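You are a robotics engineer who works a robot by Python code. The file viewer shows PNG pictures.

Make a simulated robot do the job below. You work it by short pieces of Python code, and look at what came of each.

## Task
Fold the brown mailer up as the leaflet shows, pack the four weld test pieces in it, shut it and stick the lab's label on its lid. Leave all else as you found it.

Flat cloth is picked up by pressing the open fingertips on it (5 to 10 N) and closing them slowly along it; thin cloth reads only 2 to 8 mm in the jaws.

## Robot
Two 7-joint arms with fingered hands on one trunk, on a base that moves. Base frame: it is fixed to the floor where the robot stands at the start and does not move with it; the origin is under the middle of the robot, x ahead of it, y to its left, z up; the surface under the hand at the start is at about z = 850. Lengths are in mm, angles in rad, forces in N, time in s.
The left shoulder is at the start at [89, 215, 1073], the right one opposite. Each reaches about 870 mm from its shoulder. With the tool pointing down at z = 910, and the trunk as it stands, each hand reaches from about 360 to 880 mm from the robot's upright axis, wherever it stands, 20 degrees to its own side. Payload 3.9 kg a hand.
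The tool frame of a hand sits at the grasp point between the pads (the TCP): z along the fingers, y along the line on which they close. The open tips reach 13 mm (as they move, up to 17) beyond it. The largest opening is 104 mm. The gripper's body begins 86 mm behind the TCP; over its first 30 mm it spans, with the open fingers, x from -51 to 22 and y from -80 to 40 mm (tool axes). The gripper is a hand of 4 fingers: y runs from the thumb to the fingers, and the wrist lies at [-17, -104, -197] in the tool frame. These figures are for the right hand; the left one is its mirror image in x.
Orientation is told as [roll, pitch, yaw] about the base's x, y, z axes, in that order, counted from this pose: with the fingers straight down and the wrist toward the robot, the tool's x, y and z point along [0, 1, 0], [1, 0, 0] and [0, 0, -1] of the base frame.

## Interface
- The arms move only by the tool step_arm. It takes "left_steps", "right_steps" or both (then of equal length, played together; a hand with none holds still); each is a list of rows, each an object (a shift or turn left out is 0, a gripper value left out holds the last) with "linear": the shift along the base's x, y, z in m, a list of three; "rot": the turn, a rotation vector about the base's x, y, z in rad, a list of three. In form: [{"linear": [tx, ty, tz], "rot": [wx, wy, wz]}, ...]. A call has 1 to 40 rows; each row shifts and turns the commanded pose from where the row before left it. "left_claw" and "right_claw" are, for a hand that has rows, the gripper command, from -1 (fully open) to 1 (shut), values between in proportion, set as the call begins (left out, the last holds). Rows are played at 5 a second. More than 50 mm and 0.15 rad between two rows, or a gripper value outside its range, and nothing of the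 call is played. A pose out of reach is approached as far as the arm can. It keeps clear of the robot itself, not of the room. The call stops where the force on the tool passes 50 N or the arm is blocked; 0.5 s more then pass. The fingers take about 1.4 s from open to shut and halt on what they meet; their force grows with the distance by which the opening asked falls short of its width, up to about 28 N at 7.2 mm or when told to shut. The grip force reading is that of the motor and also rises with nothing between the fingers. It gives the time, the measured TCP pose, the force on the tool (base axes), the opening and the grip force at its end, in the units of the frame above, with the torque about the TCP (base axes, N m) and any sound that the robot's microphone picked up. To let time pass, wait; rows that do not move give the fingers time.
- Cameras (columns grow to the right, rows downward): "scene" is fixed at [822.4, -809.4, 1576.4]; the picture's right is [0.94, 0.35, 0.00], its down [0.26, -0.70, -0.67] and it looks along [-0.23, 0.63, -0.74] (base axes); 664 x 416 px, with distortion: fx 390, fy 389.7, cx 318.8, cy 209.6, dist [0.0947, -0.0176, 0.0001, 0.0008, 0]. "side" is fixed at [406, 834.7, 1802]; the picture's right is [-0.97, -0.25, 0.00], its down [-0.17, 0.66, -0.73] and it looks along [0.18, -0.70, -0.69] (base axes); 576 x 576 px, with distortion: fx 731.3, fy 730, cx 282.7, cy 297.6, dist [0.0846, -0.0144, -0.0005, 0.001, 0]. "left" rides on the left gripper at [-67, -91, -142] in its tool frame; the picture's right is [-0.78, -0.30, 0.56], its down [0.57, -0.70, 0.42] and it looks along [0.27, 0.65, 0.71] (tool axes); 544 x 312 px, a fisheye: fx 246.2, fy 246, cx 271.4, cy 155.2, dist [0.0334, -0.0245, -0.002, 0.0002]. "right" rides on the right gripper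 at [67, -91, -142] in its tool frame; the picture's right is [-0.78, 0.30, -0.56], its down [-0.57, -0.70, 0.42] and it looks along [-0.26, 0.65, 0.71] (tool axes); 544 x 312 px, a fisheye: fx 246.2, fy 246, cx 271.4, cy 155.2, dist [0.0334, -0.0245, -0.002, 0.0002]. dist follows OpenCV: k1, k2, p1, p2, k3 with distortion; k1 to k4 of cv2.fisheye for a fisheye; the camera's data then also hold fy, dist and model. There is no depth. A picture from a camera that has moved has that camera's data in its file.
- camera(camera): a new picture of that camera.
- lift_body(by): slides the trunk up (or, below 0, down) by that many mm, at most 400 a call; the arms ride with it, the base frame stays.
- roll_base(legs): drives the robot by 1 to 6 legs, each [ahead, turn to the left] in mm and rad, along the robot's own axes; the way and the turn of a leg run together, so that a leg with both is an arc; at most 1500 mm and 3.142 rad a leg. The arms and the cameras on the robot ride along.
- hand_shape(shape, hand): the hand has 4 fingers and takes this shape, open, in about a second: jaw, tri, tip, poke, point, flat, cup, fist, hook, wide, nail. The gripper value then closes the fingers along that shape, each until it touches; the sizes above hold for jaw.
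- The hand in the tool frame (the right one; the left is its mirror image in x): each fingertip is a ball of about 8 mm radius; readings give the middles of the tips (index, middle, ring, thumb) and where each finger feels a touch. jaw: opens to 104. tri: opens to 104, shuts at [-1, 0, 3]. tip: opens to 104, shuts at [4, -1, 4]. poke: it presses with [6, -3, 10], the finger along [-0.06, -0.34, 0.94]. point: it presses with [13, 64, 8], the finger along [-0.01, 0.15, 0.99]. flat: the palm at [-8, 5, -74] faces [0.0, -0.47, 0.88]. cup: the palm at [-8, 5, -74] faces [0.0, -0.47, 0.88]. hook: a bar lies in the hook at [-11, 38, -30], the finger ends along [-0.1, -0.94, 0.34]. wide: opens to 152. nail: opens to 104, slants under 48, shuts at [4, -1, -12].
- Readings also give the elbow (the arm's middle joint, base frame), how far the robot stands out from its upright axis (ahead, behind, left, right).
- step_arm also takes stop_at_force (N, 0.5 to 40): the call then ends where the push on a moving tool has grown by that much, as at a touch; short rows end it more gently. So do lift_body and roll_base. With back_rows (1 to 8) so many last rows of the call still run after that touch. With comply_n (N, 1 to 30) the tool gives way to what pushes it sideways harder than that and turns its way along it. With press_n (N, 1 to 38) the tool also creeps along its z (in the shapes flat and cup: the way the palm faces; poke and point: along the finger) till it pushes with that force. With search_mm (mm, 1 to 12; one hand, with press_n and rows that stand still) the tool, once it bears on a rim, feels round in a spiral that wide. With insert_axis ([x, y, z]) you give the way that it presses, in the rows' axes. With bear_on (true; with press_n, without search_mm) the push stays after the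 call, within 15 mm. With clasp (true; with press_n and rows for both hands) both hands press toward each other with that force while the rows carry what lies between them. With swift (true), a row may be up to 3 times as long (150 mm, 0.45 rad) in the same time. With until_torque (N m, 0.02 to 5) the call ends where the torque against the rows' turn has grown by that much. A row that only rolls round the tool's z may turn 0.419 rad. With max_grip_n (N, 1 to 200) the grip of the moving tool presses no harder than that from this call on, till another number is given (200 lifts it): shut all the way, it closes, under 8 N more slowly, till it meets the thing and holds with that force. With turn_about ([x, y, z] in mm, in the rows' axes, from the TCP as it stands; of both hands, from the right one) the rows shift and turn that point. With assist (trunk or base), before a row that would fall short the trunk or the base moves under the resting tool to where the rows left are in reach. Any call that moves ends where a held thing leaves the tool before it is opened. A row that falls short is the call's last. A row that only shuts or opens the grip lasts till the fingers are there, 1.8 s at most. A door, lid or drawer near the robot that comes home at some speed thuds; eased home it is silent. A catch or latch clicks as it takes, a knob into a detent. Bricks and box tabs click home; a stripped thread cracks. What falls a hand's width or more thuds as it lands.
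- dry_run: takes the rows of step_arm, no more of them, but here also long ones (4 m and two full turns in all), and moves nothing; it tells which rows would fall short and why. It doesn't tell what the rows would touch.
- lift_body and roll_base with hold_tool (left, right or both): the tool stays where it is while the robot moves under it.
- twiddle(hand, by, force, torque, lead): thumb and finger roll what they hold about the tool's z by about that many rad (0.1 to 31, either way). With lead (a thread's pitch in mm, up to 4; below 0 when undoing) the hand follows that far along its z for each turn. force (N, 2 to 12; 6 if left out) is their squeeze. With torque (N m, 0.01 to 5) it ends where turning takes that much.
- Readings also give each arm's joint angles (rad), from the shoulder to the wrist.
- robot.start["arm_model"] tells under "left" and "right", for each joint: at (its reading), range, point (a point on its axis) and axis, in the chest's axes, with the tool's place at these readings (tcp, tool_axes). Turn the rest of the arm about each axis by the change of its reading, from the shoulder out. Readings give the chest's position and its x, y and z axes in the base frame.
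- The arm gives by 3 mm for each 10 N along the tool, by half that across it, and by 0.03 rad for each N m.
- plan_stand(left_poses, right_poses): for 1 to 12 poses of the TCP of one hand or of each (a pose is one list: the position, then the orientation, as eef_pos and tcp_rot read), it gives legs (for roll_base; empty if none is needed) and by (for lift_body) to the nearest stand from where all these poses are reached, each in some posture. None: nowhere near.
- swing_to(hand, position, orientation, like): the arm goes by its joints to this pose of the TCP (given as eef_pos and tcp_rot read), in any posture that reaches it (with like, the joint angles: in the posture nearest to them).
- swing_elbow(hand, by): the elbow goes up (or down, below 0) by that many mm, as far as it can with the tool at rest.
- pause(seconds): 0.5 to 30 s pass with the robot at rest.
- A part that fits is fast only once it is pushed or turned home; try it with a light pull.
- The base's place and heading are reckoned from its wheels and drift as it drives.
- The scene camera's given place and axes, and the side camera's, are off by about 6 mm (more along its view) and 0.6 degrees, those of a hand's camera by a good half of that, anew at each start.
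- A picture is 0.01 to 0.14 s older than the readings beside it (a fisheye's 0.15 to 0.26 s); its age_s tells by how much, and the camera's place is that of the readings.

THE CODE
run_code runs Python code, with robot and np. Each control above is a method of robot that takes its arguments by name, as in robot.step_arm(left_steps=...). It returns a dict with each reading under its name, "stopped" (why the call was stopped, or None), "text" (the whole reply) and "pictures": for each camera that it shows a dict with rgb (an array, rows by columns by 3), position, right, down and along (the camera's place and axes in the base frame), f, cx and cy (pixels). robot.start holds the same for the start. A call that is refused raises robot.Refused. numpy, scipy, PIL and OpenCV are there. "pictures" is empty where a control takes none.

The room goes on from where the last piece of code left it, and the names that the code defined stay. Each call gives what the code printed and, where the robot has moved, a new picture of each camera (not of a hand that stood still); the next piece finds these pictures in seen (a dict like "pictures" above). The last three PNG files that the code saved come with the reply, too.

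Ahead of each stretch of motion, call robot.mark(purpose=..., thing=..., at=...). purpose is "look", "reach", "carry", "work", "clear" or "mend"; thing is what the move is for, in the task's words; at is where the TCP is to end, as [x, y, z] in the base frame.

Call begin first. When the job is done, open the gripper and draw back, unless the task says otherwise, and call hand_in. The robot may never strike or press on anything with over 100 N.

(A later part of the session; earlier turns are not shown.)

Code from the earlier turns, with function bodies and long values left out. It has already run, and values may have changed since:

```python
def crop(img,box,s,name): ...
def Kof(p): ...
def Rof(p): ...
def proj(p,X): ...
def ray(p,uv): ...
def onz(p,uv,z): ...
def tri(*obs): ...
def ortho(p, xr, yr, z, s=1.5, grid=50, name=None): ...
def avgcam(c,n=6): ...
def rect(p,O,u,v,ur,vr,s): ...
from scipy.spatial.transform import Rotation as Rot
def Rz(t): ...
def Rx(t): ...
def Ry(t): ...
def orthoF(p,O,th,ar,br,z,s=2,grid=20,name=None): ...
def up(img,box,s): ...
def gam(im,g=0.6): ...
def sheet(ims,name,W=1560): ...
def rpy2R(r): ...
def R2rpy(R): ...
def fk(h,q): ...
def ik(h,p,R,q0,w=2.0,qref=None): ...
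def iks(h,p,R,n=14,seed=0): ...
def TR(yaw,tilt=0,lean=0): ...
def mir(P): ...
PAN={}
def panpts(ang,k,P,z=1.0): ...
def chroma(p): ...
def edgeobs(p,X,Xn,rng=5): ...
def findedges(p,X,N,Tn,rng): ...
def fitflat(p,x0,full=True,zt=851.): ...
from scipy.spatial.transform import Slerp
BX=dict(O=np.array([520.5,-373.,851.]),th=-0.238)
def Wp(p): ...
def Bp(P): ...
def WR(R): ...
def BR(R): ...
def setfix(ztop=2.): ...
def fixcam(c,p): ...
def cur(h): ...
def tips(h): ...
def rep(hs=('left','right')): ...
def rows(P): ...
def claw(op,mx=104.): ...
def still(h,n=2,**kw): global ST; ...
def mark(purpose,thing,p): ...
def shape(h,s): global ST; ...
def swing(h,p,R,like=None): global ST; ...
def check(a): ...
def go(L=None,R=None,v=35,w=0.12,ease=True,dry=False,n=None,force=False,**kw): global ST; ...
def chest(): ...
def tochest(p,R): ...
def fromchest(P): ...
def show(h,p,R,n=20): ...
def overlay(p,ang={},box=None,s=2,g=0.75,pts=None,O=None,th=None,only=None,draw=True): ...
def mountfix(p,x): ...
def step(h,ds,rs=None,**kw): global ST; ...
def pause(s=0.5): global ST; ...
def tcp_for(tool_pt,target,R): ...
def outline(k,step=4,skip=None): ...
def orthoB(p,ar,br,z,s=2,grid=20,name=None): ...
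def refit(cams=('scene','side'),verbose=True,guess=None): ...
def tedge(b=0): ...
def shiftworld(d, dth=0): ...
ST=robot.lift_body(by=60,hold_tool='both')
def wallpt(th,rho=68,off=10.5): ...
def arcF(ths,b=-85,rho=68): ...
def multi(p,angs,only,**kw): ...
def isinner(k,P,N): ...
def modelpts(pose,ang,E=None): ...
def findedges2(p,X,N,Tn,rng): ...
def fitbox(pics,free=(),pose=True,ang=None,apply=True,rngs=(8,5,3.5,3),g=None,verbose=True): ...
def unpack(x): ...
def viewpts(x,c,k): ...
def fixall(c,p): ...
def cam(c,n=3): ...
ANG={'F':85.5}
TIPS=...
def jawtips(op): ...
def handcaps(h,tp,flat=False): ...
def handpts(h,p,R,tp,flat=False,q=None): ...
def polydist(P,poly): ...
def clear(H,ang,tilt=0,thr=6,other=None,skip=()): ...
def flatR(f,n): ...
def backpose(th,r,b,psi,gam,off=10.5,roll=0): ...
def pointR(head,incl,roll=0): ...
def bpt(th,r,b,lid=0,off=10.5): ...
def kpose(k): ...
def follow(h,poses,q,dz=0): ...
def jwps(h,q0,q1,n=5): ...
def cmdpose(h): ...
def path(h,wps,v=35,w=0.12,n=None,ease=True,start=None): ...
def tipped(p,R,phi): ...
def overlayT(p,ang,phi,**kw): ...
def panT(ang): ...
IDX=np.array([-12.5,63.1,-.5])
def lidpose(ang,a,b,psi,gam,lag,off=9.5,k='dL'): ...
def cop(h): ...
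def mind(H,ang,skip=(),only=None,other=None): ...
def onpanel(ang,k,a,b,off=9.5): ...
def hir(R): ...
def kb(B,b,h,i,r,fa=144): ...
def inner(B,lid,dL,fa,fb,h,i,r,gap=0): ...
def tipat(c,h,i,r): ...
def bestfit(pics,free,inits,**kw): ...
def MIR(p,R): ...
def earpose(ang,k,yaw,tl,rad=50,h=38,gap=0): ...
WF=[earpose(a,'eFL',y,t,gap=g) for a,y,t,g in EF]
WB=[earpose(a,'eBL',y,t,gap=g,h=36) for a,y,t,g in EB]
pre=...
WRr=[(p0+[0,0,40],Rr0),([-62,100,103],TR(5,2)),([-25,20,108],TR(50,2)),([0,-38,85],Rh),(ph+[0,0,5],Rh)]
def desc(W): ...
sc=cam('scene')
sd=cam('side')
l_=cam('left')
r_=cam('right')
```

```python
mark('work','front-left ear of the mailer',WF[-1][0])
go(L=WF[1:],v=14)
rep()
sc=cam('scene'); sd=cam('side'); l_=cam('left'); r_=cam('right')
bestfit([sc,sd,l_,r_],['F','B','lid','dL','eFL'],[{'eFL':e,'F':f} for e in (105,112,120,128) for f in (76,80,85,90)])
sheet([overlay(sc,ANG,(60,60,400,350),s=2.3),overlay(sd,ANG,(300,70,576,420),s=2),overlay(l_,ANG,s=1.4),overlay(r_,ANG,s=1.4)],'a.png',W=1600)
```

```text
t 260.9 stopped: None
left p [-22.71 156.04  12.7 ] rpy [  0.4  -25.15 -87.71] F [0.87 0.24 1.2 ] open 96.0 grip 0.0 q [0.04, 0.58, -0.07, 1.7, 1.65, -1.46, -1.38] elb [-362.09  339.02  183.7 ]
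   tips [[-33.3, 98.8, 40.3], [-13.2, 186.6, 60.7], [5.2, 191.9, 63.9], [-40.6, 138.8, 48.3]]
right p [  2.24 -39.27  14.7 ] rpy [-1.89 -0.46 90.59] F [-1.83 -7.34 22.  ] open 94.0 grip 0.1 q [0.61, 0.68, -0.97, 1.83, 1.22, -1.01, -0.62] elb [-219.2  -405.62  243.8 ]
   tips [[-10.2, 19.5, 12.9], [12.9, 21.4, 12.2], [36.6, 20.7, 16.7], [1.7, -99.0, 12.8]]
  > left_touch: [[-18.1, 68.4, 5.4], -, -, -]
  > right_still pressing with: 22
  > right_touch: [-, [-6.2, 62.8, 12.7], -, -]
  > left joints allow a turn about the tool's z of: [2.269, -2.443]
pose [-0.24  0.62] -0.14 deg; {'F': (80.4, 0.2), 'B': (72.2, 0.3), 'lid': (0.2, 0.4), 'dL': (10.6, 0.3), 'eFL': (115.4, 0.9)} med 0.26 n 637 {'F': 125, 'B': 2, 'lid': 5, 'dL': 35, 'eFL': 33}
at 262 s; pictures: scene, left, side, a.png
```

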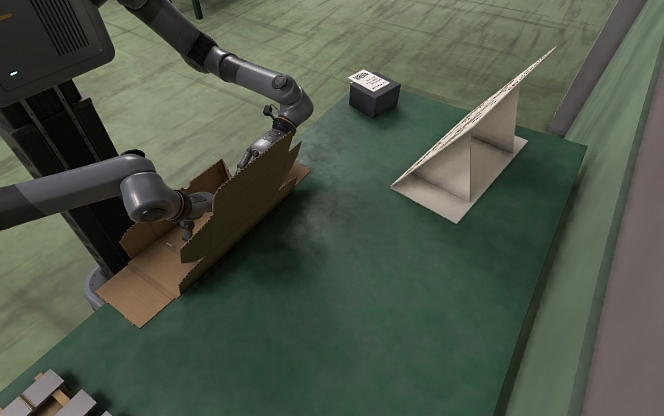

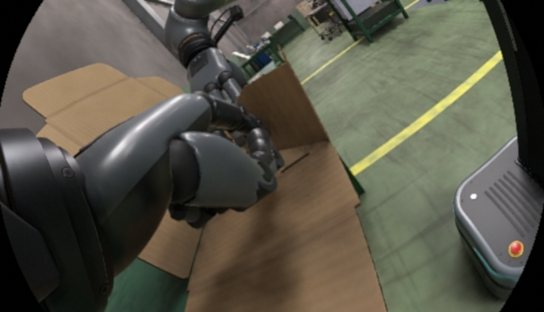

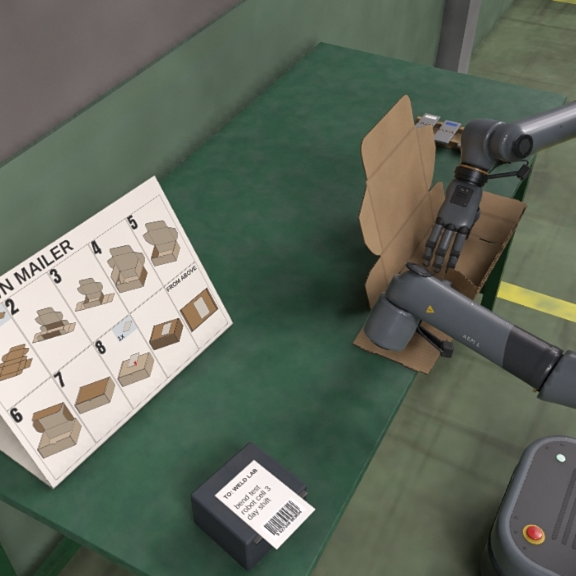

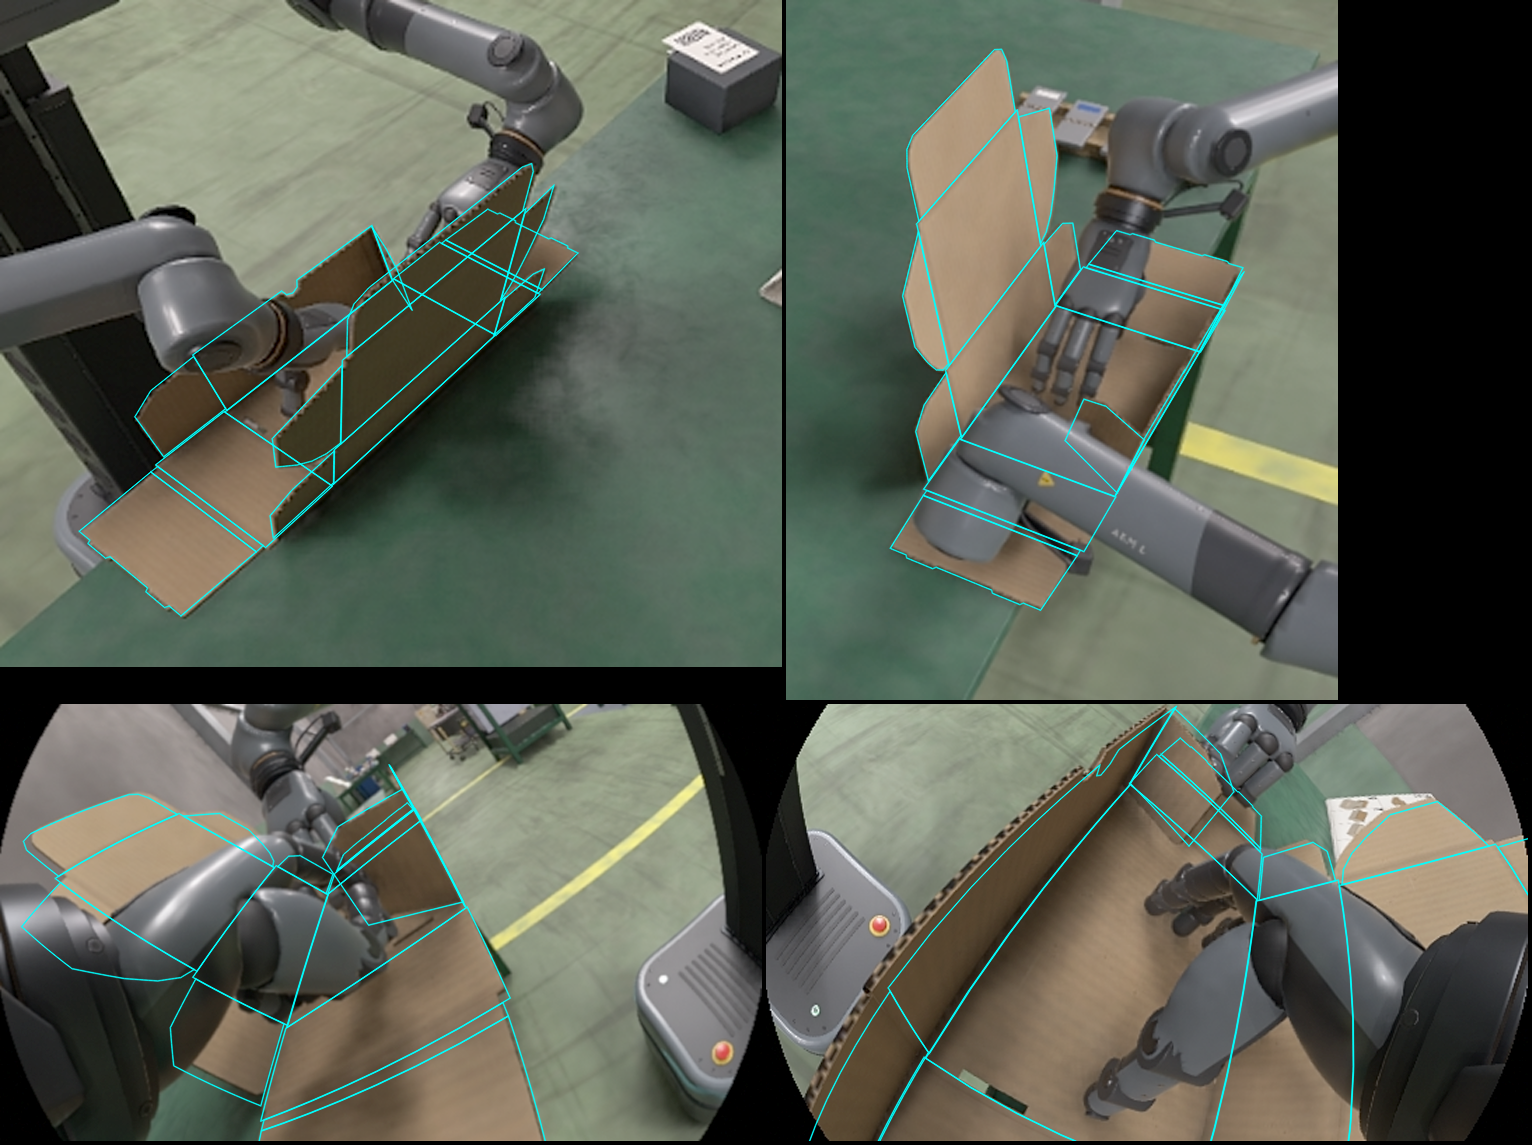

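```python
p,R=cur('left'); t=p+R@np.array([-18.1,68.4,5.4]); print('touch',t, 'tipdir',(R@np.array([-18.1,68.4,5.4])+p-tips('left')[0]))
for e in (112,116,120,124):
    Rr,tt=panT({**ANG,'eFL':e})['eFL']; print(e,(t-tt)@Rr)
sheet([overlay(l_,{**ANG,'eFL':e},(220,40,380,200),s=3,only=['eFL']) for e in (115,120,125)]+[overlay(r_,{**ANG,'eFL':e},(230,0,390,130),s=3,only=['eFL']) for e in (115,120,125)]+[overlay(sc,{**ANG,'eFL':e},(190,140,270,220),s=6,only=['eFL']) for e in (115,120,125)],'a.png')
```

```text
touch [-38.18  90.39  36.77] tipdir [-4.83 -7.7  -3.48]
112 [-105.41  167.5     9.29]
116 [-105.41  167.95    5.75]
120 [-105.41  168.16    2.19]
124 [-105.41  168.12   -1.39]
at 262 s; pictures: a.png
```

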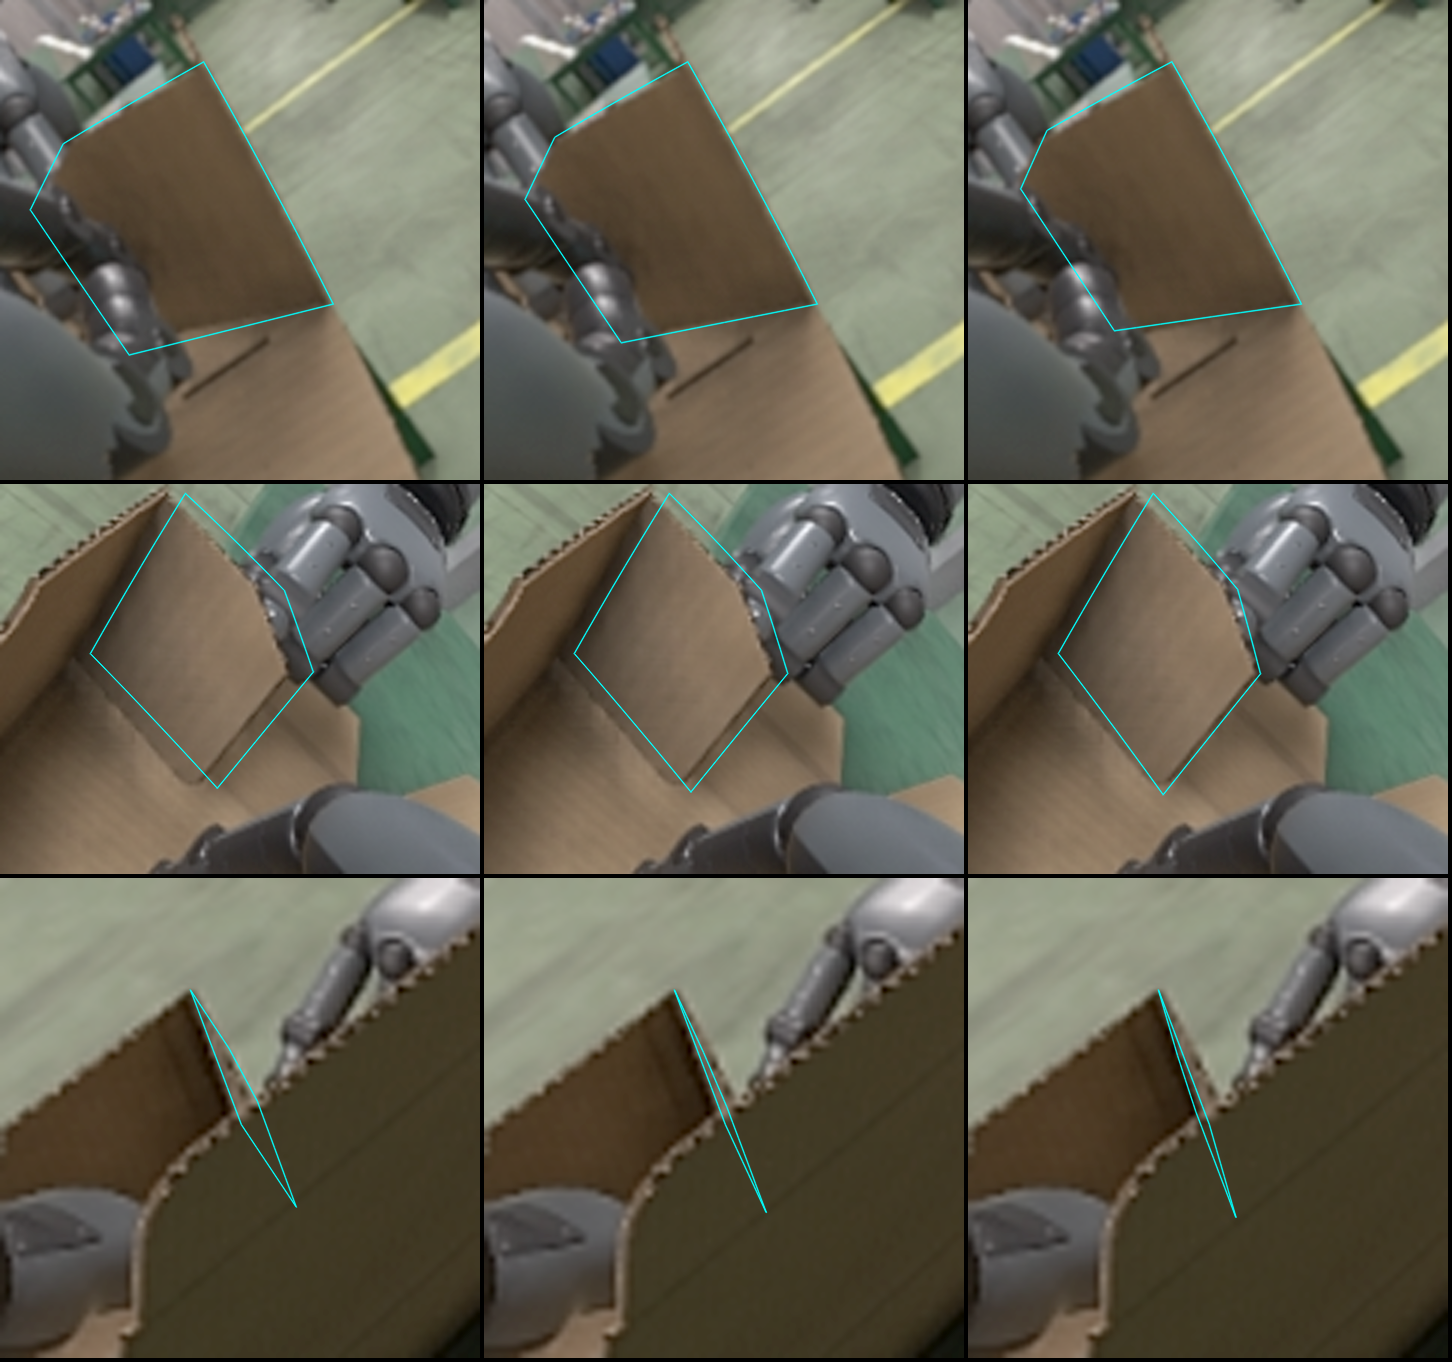

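```python
ANG['eFL']=86
def tp_(c,R): return tcp_for(IDX,c,R),R
Rb=WB[0][1]; Ra=WF[-1][1]
sl=lambda Ra,Rb,s: Slerp([0,1],Rot.from_matrix([Ra,Rb]))(s).as_matrix()
RT=[tp_([-22,140,42],sl(Ra,Rb,.2)),tp_([15,195,40],sl(Ra,Rb,.6)),tp_([70,214,35],Rb),tp_([102,200,31],Rb),tp_([106,172,30],Rb)]
def chk(h,W,ang=None,v=20,thr=6,oth=True,skip=(),tp=None,w=.12,every=1):
    ang=ang or ANG
    P=path(h,W,v,w); o='right' if h=='left' else 'left'
    Ho=handpts(o,*cur(o),ST[o+'_fingertips'],q=fromchest(fk(o,ST[o+'_joint angles'])[2])) if oth else None
    F=follow(h,P,ST[h+'_joint angles'])
    for i,((p,R),(q,e,pts)) in enumerate(zip(P,F)):
        if i%every and i!=len(P)-1: continue
        H=handpts(h,p,R,tp or ST[h+'_fingertips'],q=pts)
        print(i,p.round(0),'e',round(e,1),q.round(2),clear(H,ang,thr=thr,other=Ho,skip=skip))
chk('left',RT,v=22)
go(L=RT,v=22,dry=True);
```

```text
0 [-23. 155.  13.] e 0.0 [ 0.04  0.58 -0.07  1.71  1.65 -1.46 -1.39] {'index/eFL': -9.1, 'index1/eFL': 4.1}
1 [-22. 161.  13.] e 0.0 [ 0.04  0.58 -0.06  1.7   1.65 -1.47 -1.39] {'index/eFL': -8.8}
2 [-20. 174.  15.] e 0.0 [ 0.05  0.6  -0.04  1.68  1.66 -1.48 -1.39] {'index/eFL': -4.4}
3 [-15. 192.  16.] e 0.0 [ 0.06  0.62 -0.03  1.65  1.67 -1.5  -1.4 ] {}
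4 [ -9. 210.  17.] e 0.0 [ 0.08  0.64 -0.01  1.61  1.67 -1.52 -1.41] {}
5 [ -0. 229.  18.] e 0.0 [ 0.11  0.66  0.    1.56  1.67 -1.53 -1.42] {}
6 [ 11. 246.  18.] e 0.0 [ 0.15  0.67  0.01  1.51  1.67 -1.54 -1.43] {}
7 [ 23. 258.  18.] e 0.0 [ 0.19  0.68  0.    1.45  1.66 -1.54 -1.44] {}
8 [ 40. 267.  18.] e 0.0 [ 0.24  0.69 -0.01  1.38  1.64 -1.54 -1.45] {}
9 [ 59. 274.  18.] e 0.0 [ 0.31  0.69 -0.03  1.3   1.61 -1.53 -1.45] {}
10 [ 78. 275.  17.] e 0.0 [ 0.38  0.67 -0.06  1.21  1.59 -1.52 -1.47] {}
11 [ 99. 267.  14.] e 0.0 [ 0.47  0.65 -0.08  1.11  1.57 -1.51 -1.49] {}
12 [106. 254.  13.] e 0.0 [ 0.49  0.63 -0.1   1.1   1.56 -1.5  -1.48] {}
13 [108. 240.  12.] e 0.0 [ 0.48  0.61 -0.11  1.13  1.55 -1.48 -1.46] {}
14 [108. 234.  12.] e 0.0 [ 0.47  0.6  -0.12  1.14  1.54 -1.47 -1.44] {}
14 ['every row is in reach']
at 264 s; pictures: scene, side
```

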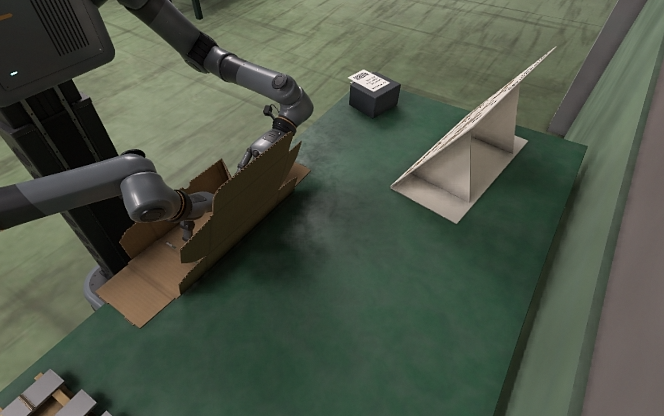

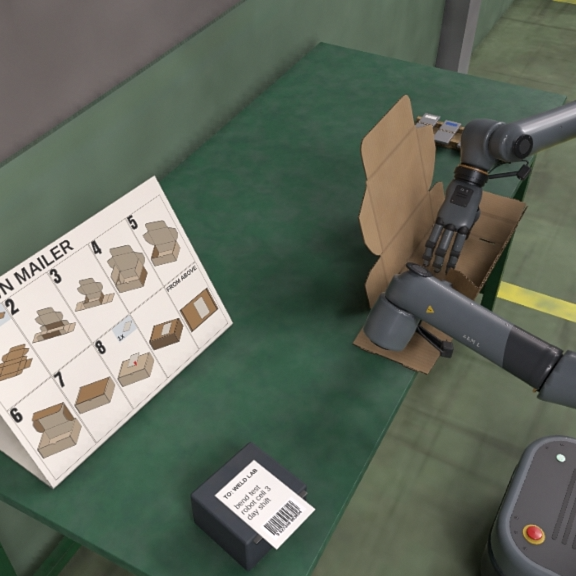

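```python
mark('reach','back-left ear of the mailer',RT[-1][0])
go(L=RT,v=22)
rep()
def look(free,inits=None,pics='cslr',pose=True,show=True,apply=True):
    global sc,sd,l_,r_
    sc=cam('scene'); sd=cam('side'); l_=cam('left'); r_=cam('right')
    P=[{'c':sc,'s':sd,'l':l_,'r':r_}[k] for k in pics]
    if inits: bestfit(P,free,inits,pose=pose,apply=apply)
    elif free is not None: fitbox(P,free,pose=pose,apply=apply)
    if show: sheet([overlay(sc,ANG,(60,60,400,350),s=2.3),overlay(sd,ANG,(300,70,576,420),s=2),overlay(l_,ANG,s=1.4),overlay(r_,ANG,s=1.4)],'a.png',W=1600)
look(['F','B','lid','dL','eFL'],[{'eFL':e} for e in (70,76,82,88,94)],pics='csl')
```

```text
t 267.6 stopped: None
left p [110.41 234.48  11.6 ] rpy [ -0.06 -15.93 -80.12] F [-0.32 -0.71  0.7 ] open 0.0 grip 0.1 q [0.48, 0.6, -0.11, 1.13, 1.53, -1.48, -1.44] elb [-240.77  330.09  231.2 ]
   tips [[108.0, 173.2, 29.1], [117.6, 258.1, 63.7], [135.4, 265.3, 67.5], [96.1, 209.7, 44.2]]
right p [  2.59 -39.57  14.5 ] rpy [-1.78 -0.34 90.74] F [-2.3  -7.48 20.2 ] open 94.0 grip 0.1 q [0.61, 0.68, -0.97, 1.83, 1.21, -1.01, -0.62] elb [-217.94 -406.79  243.8 ]
   tips [[-10.0, 19.2, 12.6], [12.3, 20.1, 12.8], [36.8, 20.5, 16.3], [2.2, -99.3, 12.7]]
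  > right_still pressing with: 22
  > right_touch: [-, [-6.3, 63.2, 11.5], -, -]
  > left joints allow a turn about the tool's z of: [0.698, -4.363]
pose [ 1.09 -0.32] 0.15 deg; {'F': (79.3, 0.3), 'B': (73.7, 0.2), 'lid': (-1.4, 0.3), 'dL': (9.1, 0.3), 'eFL': (88.1, 0.9)} med 0.26 n 497 {'F': 70, 'B': 3, 'lid': 6, 'dL': 49, 'eFL': 16}
at 269 s; pictures: scene, left, side, a.png
```

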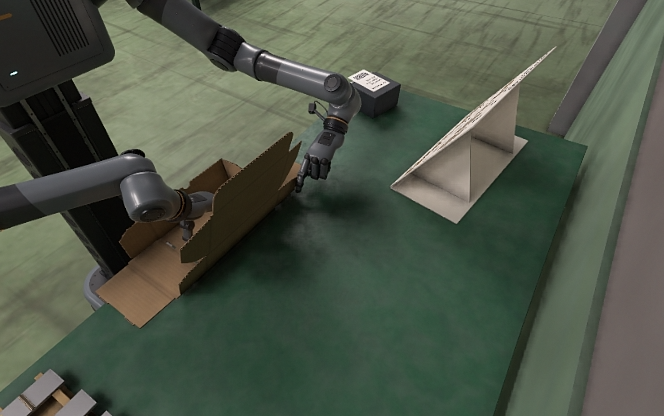

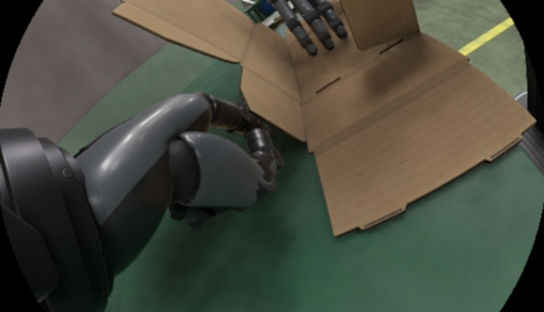

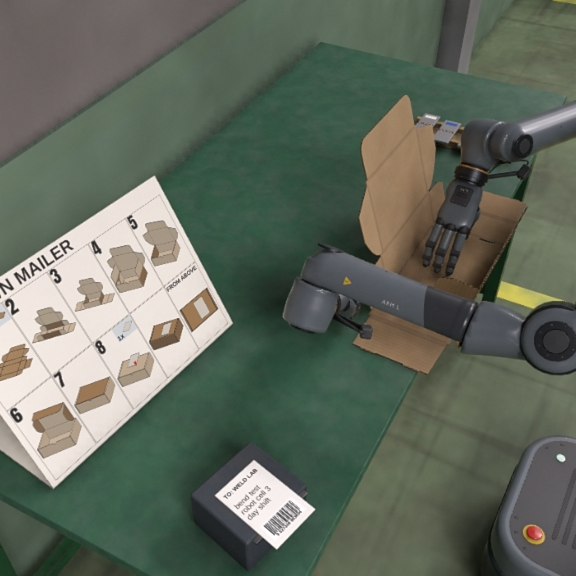

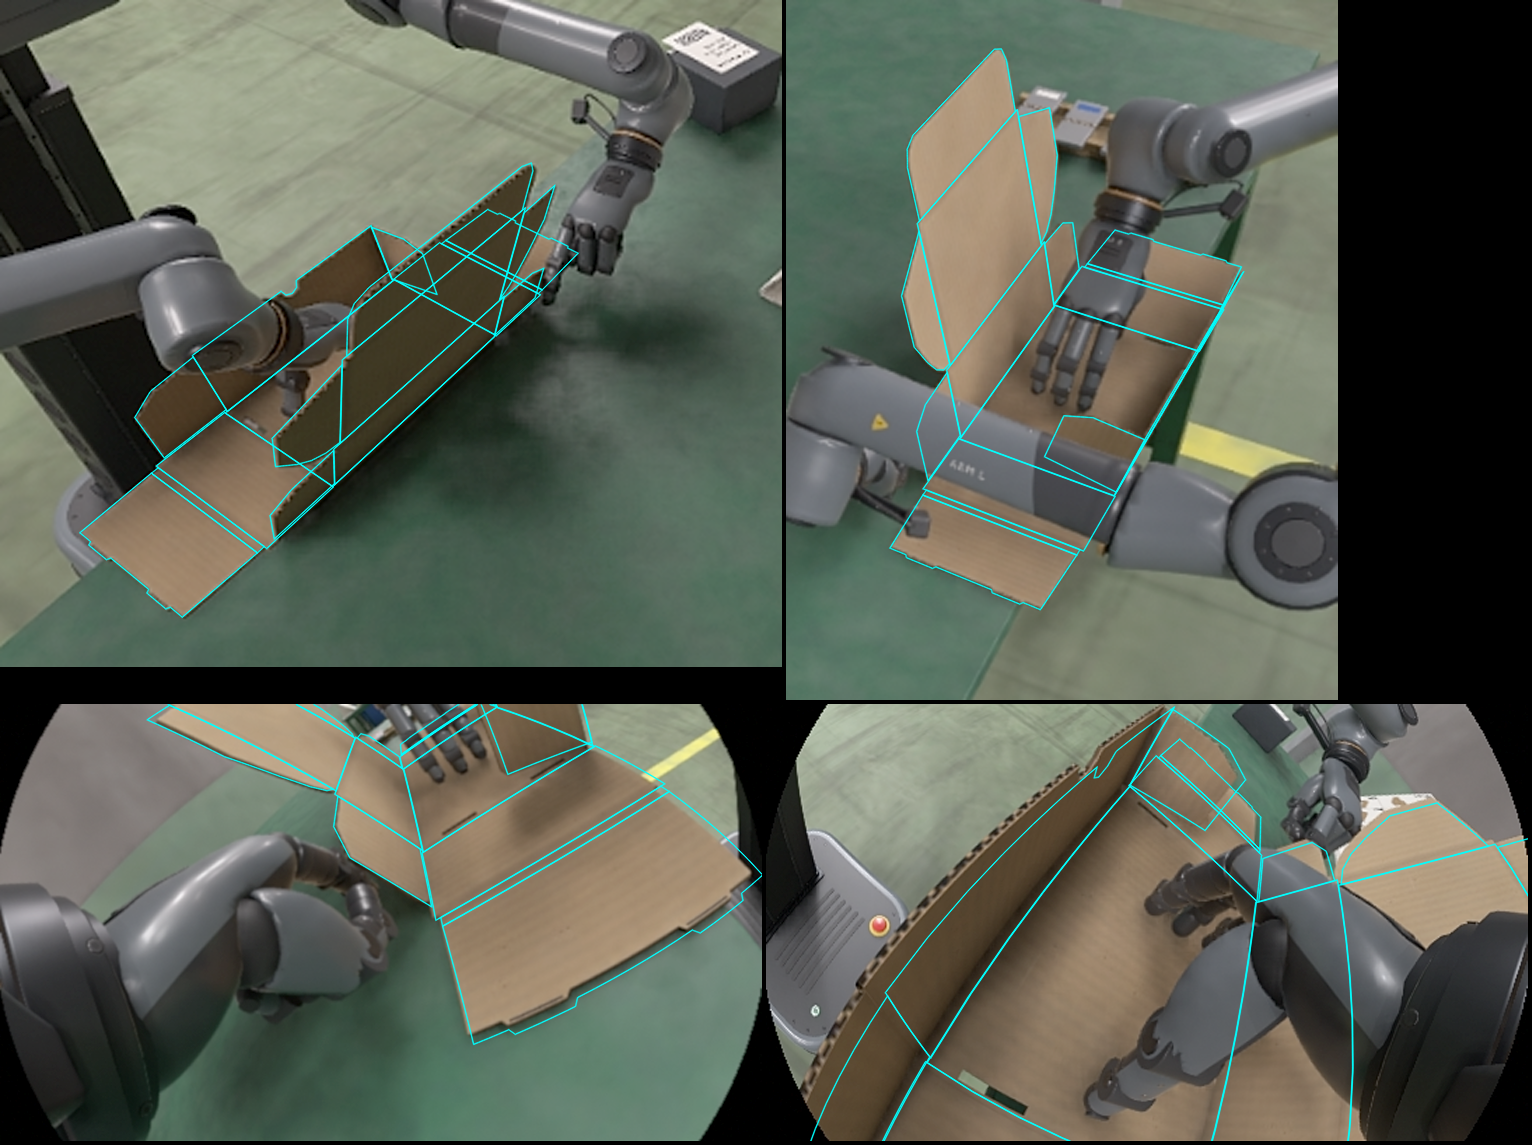

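```python
WB2=[(p.copy(),R) for p,R in WB[1:]]; WB2[-1]=(WB2[-1][0]+[2,-3,0],WB2[-1][1])
mark('work','back-left ear of the mailer',WB2[-1][0])
go(L=WB2,v=14)
rep()
look(['F','B','lid','dL','eFL','eBL'],[{'eBL':e,'B':b} for e in (112,120,128) for b in (73,78,84,90,96)],pics='cslr')
p,R=cur('left'); 
t=p+R@np.array(ST['left_touch'][0]); print(t)
for e in (112,116,120,124):
    Rr,tt=panT({**ANG,'eBL':e})['eBL']; print(e,(t-tt)@Rr)
```

```text
t 272.1 stopped: None
left p [ 12.28 153.59  12.  ] rpy [ -0.06 -22.   -60.16] F [-0.59  0.25  0.9 ] open 0.0 grip 0.0 q [-0.11, 0.49, -0.06, 1.92, 1.31, -1.09, -1.0] elb [-412.14  319.75  165.9 ]
   tips [[29.8, 97.0, 35.8], [8.3, 182.9, 61.5], [22.4, 196.0, 64.8], [5.5, 128.5, 46.8]]
right p [  1.7  -38.45  14.  ] rpy [-1.89 -0.46 90.59] F [-1.82 -5.88 21.4 ] open 94.5 grip 0.0 q [0.61, 0.67, -0.97, 1.83, 1.21, -1.01, -0.62] elb [-220.1  -405.89  243.8 ]
   tips [[-10.7, 20.3, 12.2], [11.6, 21.8, 10.6], [36.1, 21.5, 16.0], [1.2, -98.1, 12.1]]
  > left_touch: [[-8.9, 70.1, 5.1], -, -, -]
  > right_still pressing with: 22
  > right_touch: [-, [-7.3, 62.6, 11.7], -, -]
  > left joints allow a turn about the tool's z of: [2.967, -1.222]
pose [-0.15  0.46] -0.13 deg; {'F': (80.3, 0.1), 'B': (87.3, 0.3), 'lid': (-6.2, 0.7), 'dL': (15.5, 0.6), 'eFL': (93.9, 1.5), 'eBL': (123.2, 0.9)} med 0.26 n 551 {'F': 99, 'B': 10, 'lid': 8, 'dL': 14, 'eFL': 3, 'eBL': 18}
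[37.79 90.75 33.54]
112 [107.23 164.11  10.27]
116 [107.23 164.64   6.97]
120 [107.23 164.94   3.63]
124 [107.23 165.01   0.28]
at 273 s; pictures: scene, left, side, a.png
```

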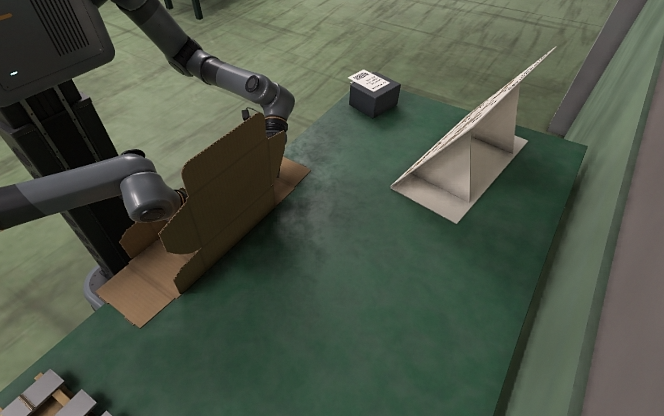

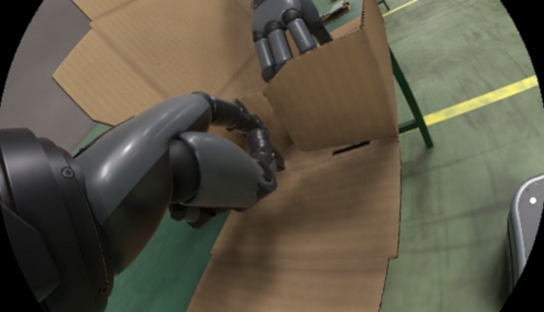

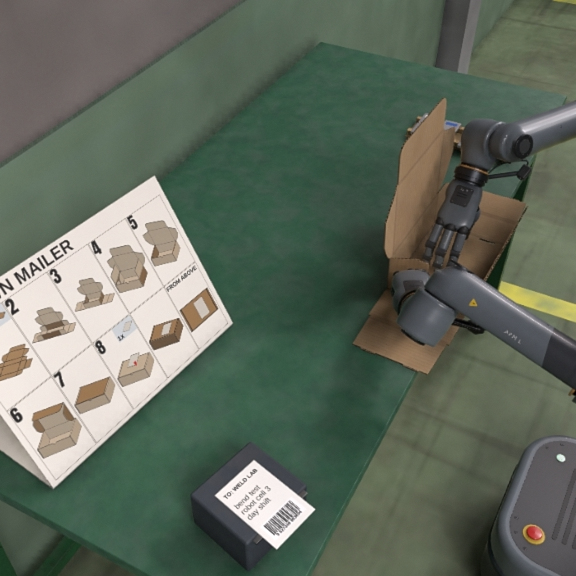

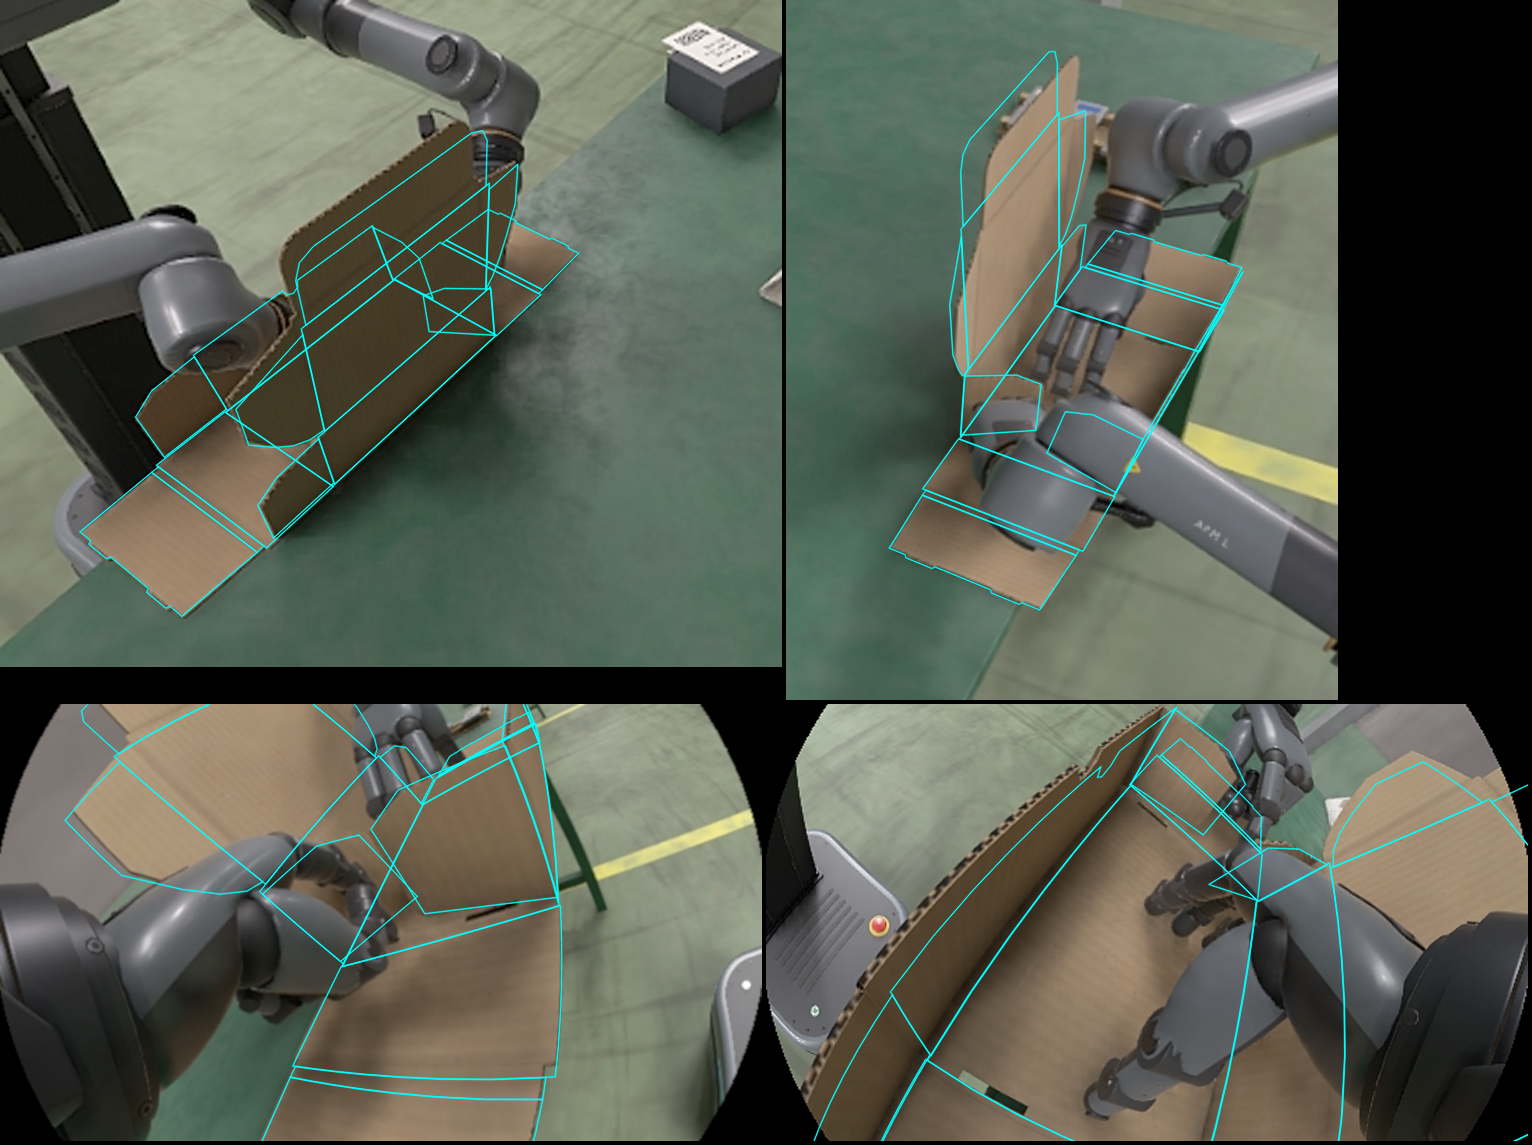

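```python
ANG.update(lid=0,dL=10,eFL=88); fitbox([sc,sd,l_],['F','B','lid','dL','eFL','tuck','dR'])
ANG['eBL']=88
Ra=cur('left')[1]
RhL=TR(-70,5); tipH=np.array([5,25,12.])
L1=[tp_([22,138,44],Ra),tp_([15,150,80],sl(Ra,RhL,.2)),tp_([10,135,112],sl(Ra,RhL,.4))]
chk('left',L1,v=22)
L2=[tp_([6,70,118],sl(Ra,RhL,.8)),tp_([5,30,85],RhL),tp_(tipH+[0,0,2],RhL)]
pm,Rm=MIR(*pre[-1]); pm=pm+[-10,0,0]
R2_=[(np.array([0,-45,60.]),TR(90,2)),(np.array([-15,-90,105.]),TR(82,6)),(np.array([-85,-185,95.]),TR(62,18)),(pm+[-8,-8,35],Rm),(pm,Rm)]
def chk2(WL,WR_,ang=None,v=30,w=.12,thr=6,sL=None,sR=None,tL=None,tR=None,skip=(),every=1):
    ang=ang or ANG
    N=max(len(path('left',WL,v,w,start=sL)),len(path('right',WR_,v,w,start=sR)))-1
    PL=path('left',WL,v,w,N,start=sL); PR=path('right',WR_,v,w,N,start=sR)
    FL=follow('left',PL,ST['left_joint angles']); FR=follow('right',PR,ST['right_joint angles'])
    for i in range(0,N+1):
        if i%every and i!=N: continue
        HL=handpts('left',*PL[i],tL or ST['left_fingertips'],q=FL[i][2]); HR=handpts('right',*PR[i],tR or ST['right_fingertips'],q=FR[i][2])
        print(i,'L',PL[i][0].round(0),round(FL[i][1],1),clear(HL,ang,thr=thr,skip=skip),'R',PR[i][0].round(0),round(FR[i][1],1),clear(HR,ang,thr=thr,other=HL,skip=skip))
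    print(FL[-1][0],FR[-1][0])
chk2(L2,R2_,sL=L1[-1])
PT=(np.array(TIPS['point'])).tolist()
print(clear(handpts('right',pm,Rm,PT),ANG,thr=15))
```

```text
pose [ 0.02 -0.47] 0.01 deg; {'F': (80.3, 0.1), 'B': (87.2, 0.3), 'lid': (0.0, 0.4), 'dL': (10.5, 0.3), 'eFL': (-177.4, 0.3), 'tuck': (-0.5, 0.5), 'dR': (1.4, 0.6)} med 0.24 n 636 {'F': 99, 'B': 10, 'lid': 8, 'dL': 33, 'eFL': 13, 'tuck': 60, 'dR': 16}
0 [ 12. 154.  12.] e 0.0 [-0.11  0.49 -0.06  1.9   1.32 -1.1  -1.01] {'index/eBL': -9.3, 'index1/eBL': 5.7}
1 [ 11. 161.  12.] e 0.0 [-0.11  0.5  -0.05  1.9   1.34 -1.1  -1.03] {'index/eBL': -9.4}
2 [  8. 177.  14.] e 0.0 [-0.12  0.52 -0.01  1.89  1.38 -1.13 -1.05] {'index/eBL': 5.3}
3 [  4. 194.  19.] e 0.0 [-0.13  0.54  0.03  1.89  1.41 -1.15 -1.07] {}
4 [  1. 203.  34.] e 0.0 [-0.13  0.57  0.05  1.93  1.42 -1.19 -1.04] {}
5 [ -2. 208.  57.] e 0.0 [-0.13  0.61  0.07  1.98  1.42 -1.23 -0.98] {}
6 [ -4. 205.  76.] e 0.0 [-0.11  0.64  0.07  2.03  1.41 -1.26 -0.91] {}
7 [ -5. 199.  90.] e 0.0 [-0.1   0.65  0.06  2.07  1.39 -1.28 -0.86] {}
8 [ -5. 195.  95.] e 0.0 [-0.09  0.66  0.05  2.08  1.39 -1.29 -0.84] {}
0 L [ -5. 195.  95.] 0.0 {} R [  2. -38.   8.] 0.0 {'middle/table': -4.8, 'index/table': -3.3, 'ring/table': 0.6, 'thumb/table': -3.8, 'middle/base': -6.8, 'index/base': -5.2, 'ring/base': -1.4, 'thumb/base': -5.8}
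1 L [ -5. 191.  97.] 0.0 {} R [  2. -38.  16.] 0.0 {'middle/table': 3.5, 'index/table': 5.2, 'thumb/table': 4.1, 'middle/base': 1.5, 'index/base': 3.2, 'thumb/base': 2.1}
2 L [ -5. 182. 101.] 0.0 {} R [  2. -40.  34.] 0.0 {}
3 L [ -6. 168. 106.] 0.0 {} R [  0. -45.  59.] 0.0 {}
4 L [ -6. 155. 108.] 0.0 {} R [ -4. -57.  82.] 0.0 {}
5 L [ -6. 143. 108.] 0.0 {} R [-10. -78. 101.] 0.0 {}
6 L [ -6. 131. 108.] 0.0 {} R [-19. -99. 105.] 0.0 {}
7 L [ -5. 118. 104.] 0.0 {} R [ -32. -121.  104.] 0.0 {}
8 L [ -5. 105.  96.] 0.0 {} R [ -48. -144.  102.] 0.0 {}
9 L [-5. 96. 85.] 0.0 {} R [ -66. -166.   99.] 0.0 {}
10 L [-5. 93. 75.] 0.0 {} R [ -84. -184.   95.] 0.0 {}
11 L [-5. 91. 64.] 0.0 {} R [-104. -200.   87.] 0.2 {}
12 L [-5. 90. 51.] 0.0 {} R [-128. -214.   73.] 3.2 {}
13 L [-5. 89. 38.] 0.0 {} R [-145. -224.   54.] 1.8 {}
14 L [-5. 88. 23.] 0.0 {'thumb1/eBL': 5.1} R [-147. -225.   33.] 0.0 {}
15 L [-5. 88. 13.] 0.0 {'thumb1/eBL': 3.3} R [-143. -220.   16.] 0.0 {'middle/eFR': 4.9, 'ring/eFR': 5.5}
16 L [-5. 88.  8.] 0.0 {'index/table': 4.8, 'index/base': 2.9, 'thumb1/eBL': 3.2} R [-140. -218.    8.] 0.0 {'middle/eFR': 3.2, 'ring/eFR': 3.2}
[ 0.06  0.57 -0.38  1.97  1.03 -1.2  -0.72] [-0.64 -0.35  0.17  2.34  0.92 -1.45 -1.37]
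{}
at 273 s; pictures: none, as the robot has not moved
```

```python
ANG['eFL']=88
tipH=np.array([5,8,12.])
L2=[tp_([6,65,118],sl(Ra,RhL,.8)),tp_([5,14,85],RhL),tp_(tipH+[0,0,1],RhL)]
IDR=IDX*[-1,1,1]
def tr_(c,R): return tcp_for(IDR,c,R),R
pm,Rm=tr_([-112,-170,39],TR(58,24))
R2_=[(np.array([0,-45,60.]),TR(90,2)),(np.array([-8,-100,100.]),TR(88,8)),(np.array([-55,-215,85.]),TR(80,20)),tr_([-108,-200,62],TR(66,24)),(pm,Rm)]
chk2(L2,R2_,sL=L1[-1])
print(clear(handpts('right',pm,Rm,PT),ANG,thr=15))
```

```text
0 L [ -5. 195.  95.] 0.0 {} R [  2. -38.   8.] 0.0 {'middle/table': -4.8, 'index/table': -3.3, 'ring/table': 0.6, 'thumb/table': -3.8, 'middle/base': -6.8, 'index/base': -5.2, 'ring/base': -1.4, 'thumb/base': -5.8}
1 L [ -5. 191.  97.] 0.0 {} R [  2. -38.  16.] 0.0 {'middle/table': 3.6, 'index/table': 5.2, 'thumb/table': 4.1, 'middle/base': 1.6, 'index/base': 3.2, 'thumb/base': 2.2}
2 L [ -5. 182. 101.] 0.0 {} R [  2. -39.  34.] 0.0 {}
3 L [ -6. 168. 105.] 0.0 {} R [  0. -44.  58.] 0.0 {}
4 L [ -6. 155. 107.] 0.0 {} R [ -2. -57.  78.] 0.0 {}
5 L [ -6. 142. 108.] 0.0 {} R [ -5. -80.  94.] 0.0 {}
6 L [ -6. 130. 108.] 0.0 {} R [  -9. -104.  100.] 0.0 {}
7 L [ -6. 117. 107.] 0.0 {} R [ -15. -128.   99.] 0.0 {}
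8 L [ -5. 102. 101.] 0.0 {} R [ -24. -154.   97.] 0.0 {}
9 L [-5. 89. 93.] 0.0 {} R [ -34. -180.   93.] 0.0 {}
10 L [-5. 80. 84.] 0.0 {} R [ -46. -202.   89.] 0.0 {}
11 L [-5. 76. 75.] 0.0 {} R [ -59. -219.   83.] 0.0 {}
12 L [-5. 75. 64.] 0.0 {} R [ -77. -235.   72.] 0.0 {}
13 L [-5. 73. 52.] 0.0 {} R [ -99. -249.   57.] 0.0 {}
14 L [-5. 72. 38.] 0.0 {} R [-116. -257.   41.] 0.0 {}
15 L [-5. 72. 23.] 0.0 {} R [-126. -251.   27.] 0.0 {}
16 L [-5. 71. 12.] 0.0 {'thumb1/eFL': 4.8} R [-131. -234.   17.] 0.0 {'middle/eFR': -0.0}
17 L [-5. 71.  7.] 0.0 {'index/table': 3.8, 'index/base': 1.9, 'thumb1/eFL': 2.1} R [-132. -225.   13.] 0.0 {'middle/eFR': 0.8, 'ring/eFR': 3.1}
[ 0.08  0.55 -0.42  1.97  0.99 -1.18 -0.68] [-0.55  1.1  -0.24  2.31  1.65 -0.45 -1.06]
{}
at 273 s; pictures: none, as the robot has not moved
```

```python
RhL=TR(-70,-8); tipH=np.array([5,10,12.])
L1=[tp_([22,138,44],Ra),tp_([15,150,80],sl(Ra,RhL,.15)),tp_([10,135,112],sl(Ra,RhL,.3))]
L2=[tp_([6,65,118],sl(Ra,RhL,.75)),tp_([5,16,85],RhL),tp_(tipH+[0,0,2],RhL)]
pm,Rm=tr_([-120,-170,39],TR(60,22))
R2_=[(np.array([0,-45,60.]),TR(90,2)),(np.array([-8,-100,100.]),TR(88,8)),(np.array([-55,-212,88.]),TR(80,18)),tr_([-112,-192,70],TR(68,22)),(pm,Rm)]
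chk2(L2,R2_,sL=L1[-1],every=1)
go(L=L1,v=22,dry=True); go(R=R2_,v=30,dry=True);
```

```text
0 L [ -7. 195.  97.] 0.0 {} R [  2. -38.   8.] 0.0 {'middle/table': -4.8, 'index/table': -3.3, 'ring/table': 0.6, 'thumb/table': -3.8, 'middle/base': -6.8, 'index/base': -5.2, 'ring/base': -1.4, 'thumb/base': -5.8}
1 L [ -7. 192. 100.] 0.0 {} R [  2. -38.  16.] 0.0 {'middle/table': 4.0, 'index/table': 5.7, 'thumb/table': 4.6, 'middle/base': 2.0, 'index/base': 3.7, 'thumb/base': 2.6}
2 L [ -7. 182. 106.] 0.0 {} R [  2. -40.  36.] 0.0 {}
3 L [ -7. 168. 112.] 0.0 {} R [  0. -45.  60.] 0.0 {}
4 L [ -7. 155. 116.] 0.0 {} R [ -2. -60.  81.] 0.0 {}
5 L [ -7. 142. 118.] 0.0 {} R [ -6. -86.  97.] 0.0 {}
6 L [ -7. 128. 118.] 0.0 {} R [ -10. -111.  100.] 0.0 {}
7 L [ -6. 114. 116.] 0.0 {} R [ -18. -137.   99.] 0.0 {}
8 L [ -6.  98. 110.] 0.0 {} R [ -28. -165.   96.] 0.0 {}
9 L [ -5.  85. 101.] 0.0 {} R [ -40. -190.   93.] 0.0 {}
10 L [-5. 79. 93.] 0.0 {} R [ -54. -210.   88.] 0.0 {}
11 L [-5. 77. 82.] 0.0 {} R [ -72. -227.   81.] 0.0 {}
12 L [-5. 75. 70.] 0.0 {} R [ -95. -241.   68.] 0.0 {}
13 L [-5. 74. 56.] 0.0 {} R [-116. -250.   52.] 0.0 {'middle/eFR': 5.5}
14 L [-5. 73. 39.] 0.0 {} R [-130. -246.   35.] 0.0 {'middle/eFR': 4.5}
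15 L [-5. 73. 27.] 0.0 {} R [-136. -233.   21.] 0.0 {'ring/eFR': 3.9}
16 L [-5. 73. 22.] 0.0 {'index/table': 5.0, 'index/base': 3.0} R [-138. -227.   15.] 0.0 {'ring/eFR': -1.7}
[ 0.22  0.59 -0.55  1.98  0.87 -1.35 -0.47] [-0.54  1.14 -0.24  2.33  1.62 -0.46 -1.03]
8 ['every row is in reach']
16 ['every row is in reach']
at 275 s; pictures: scene, side
```

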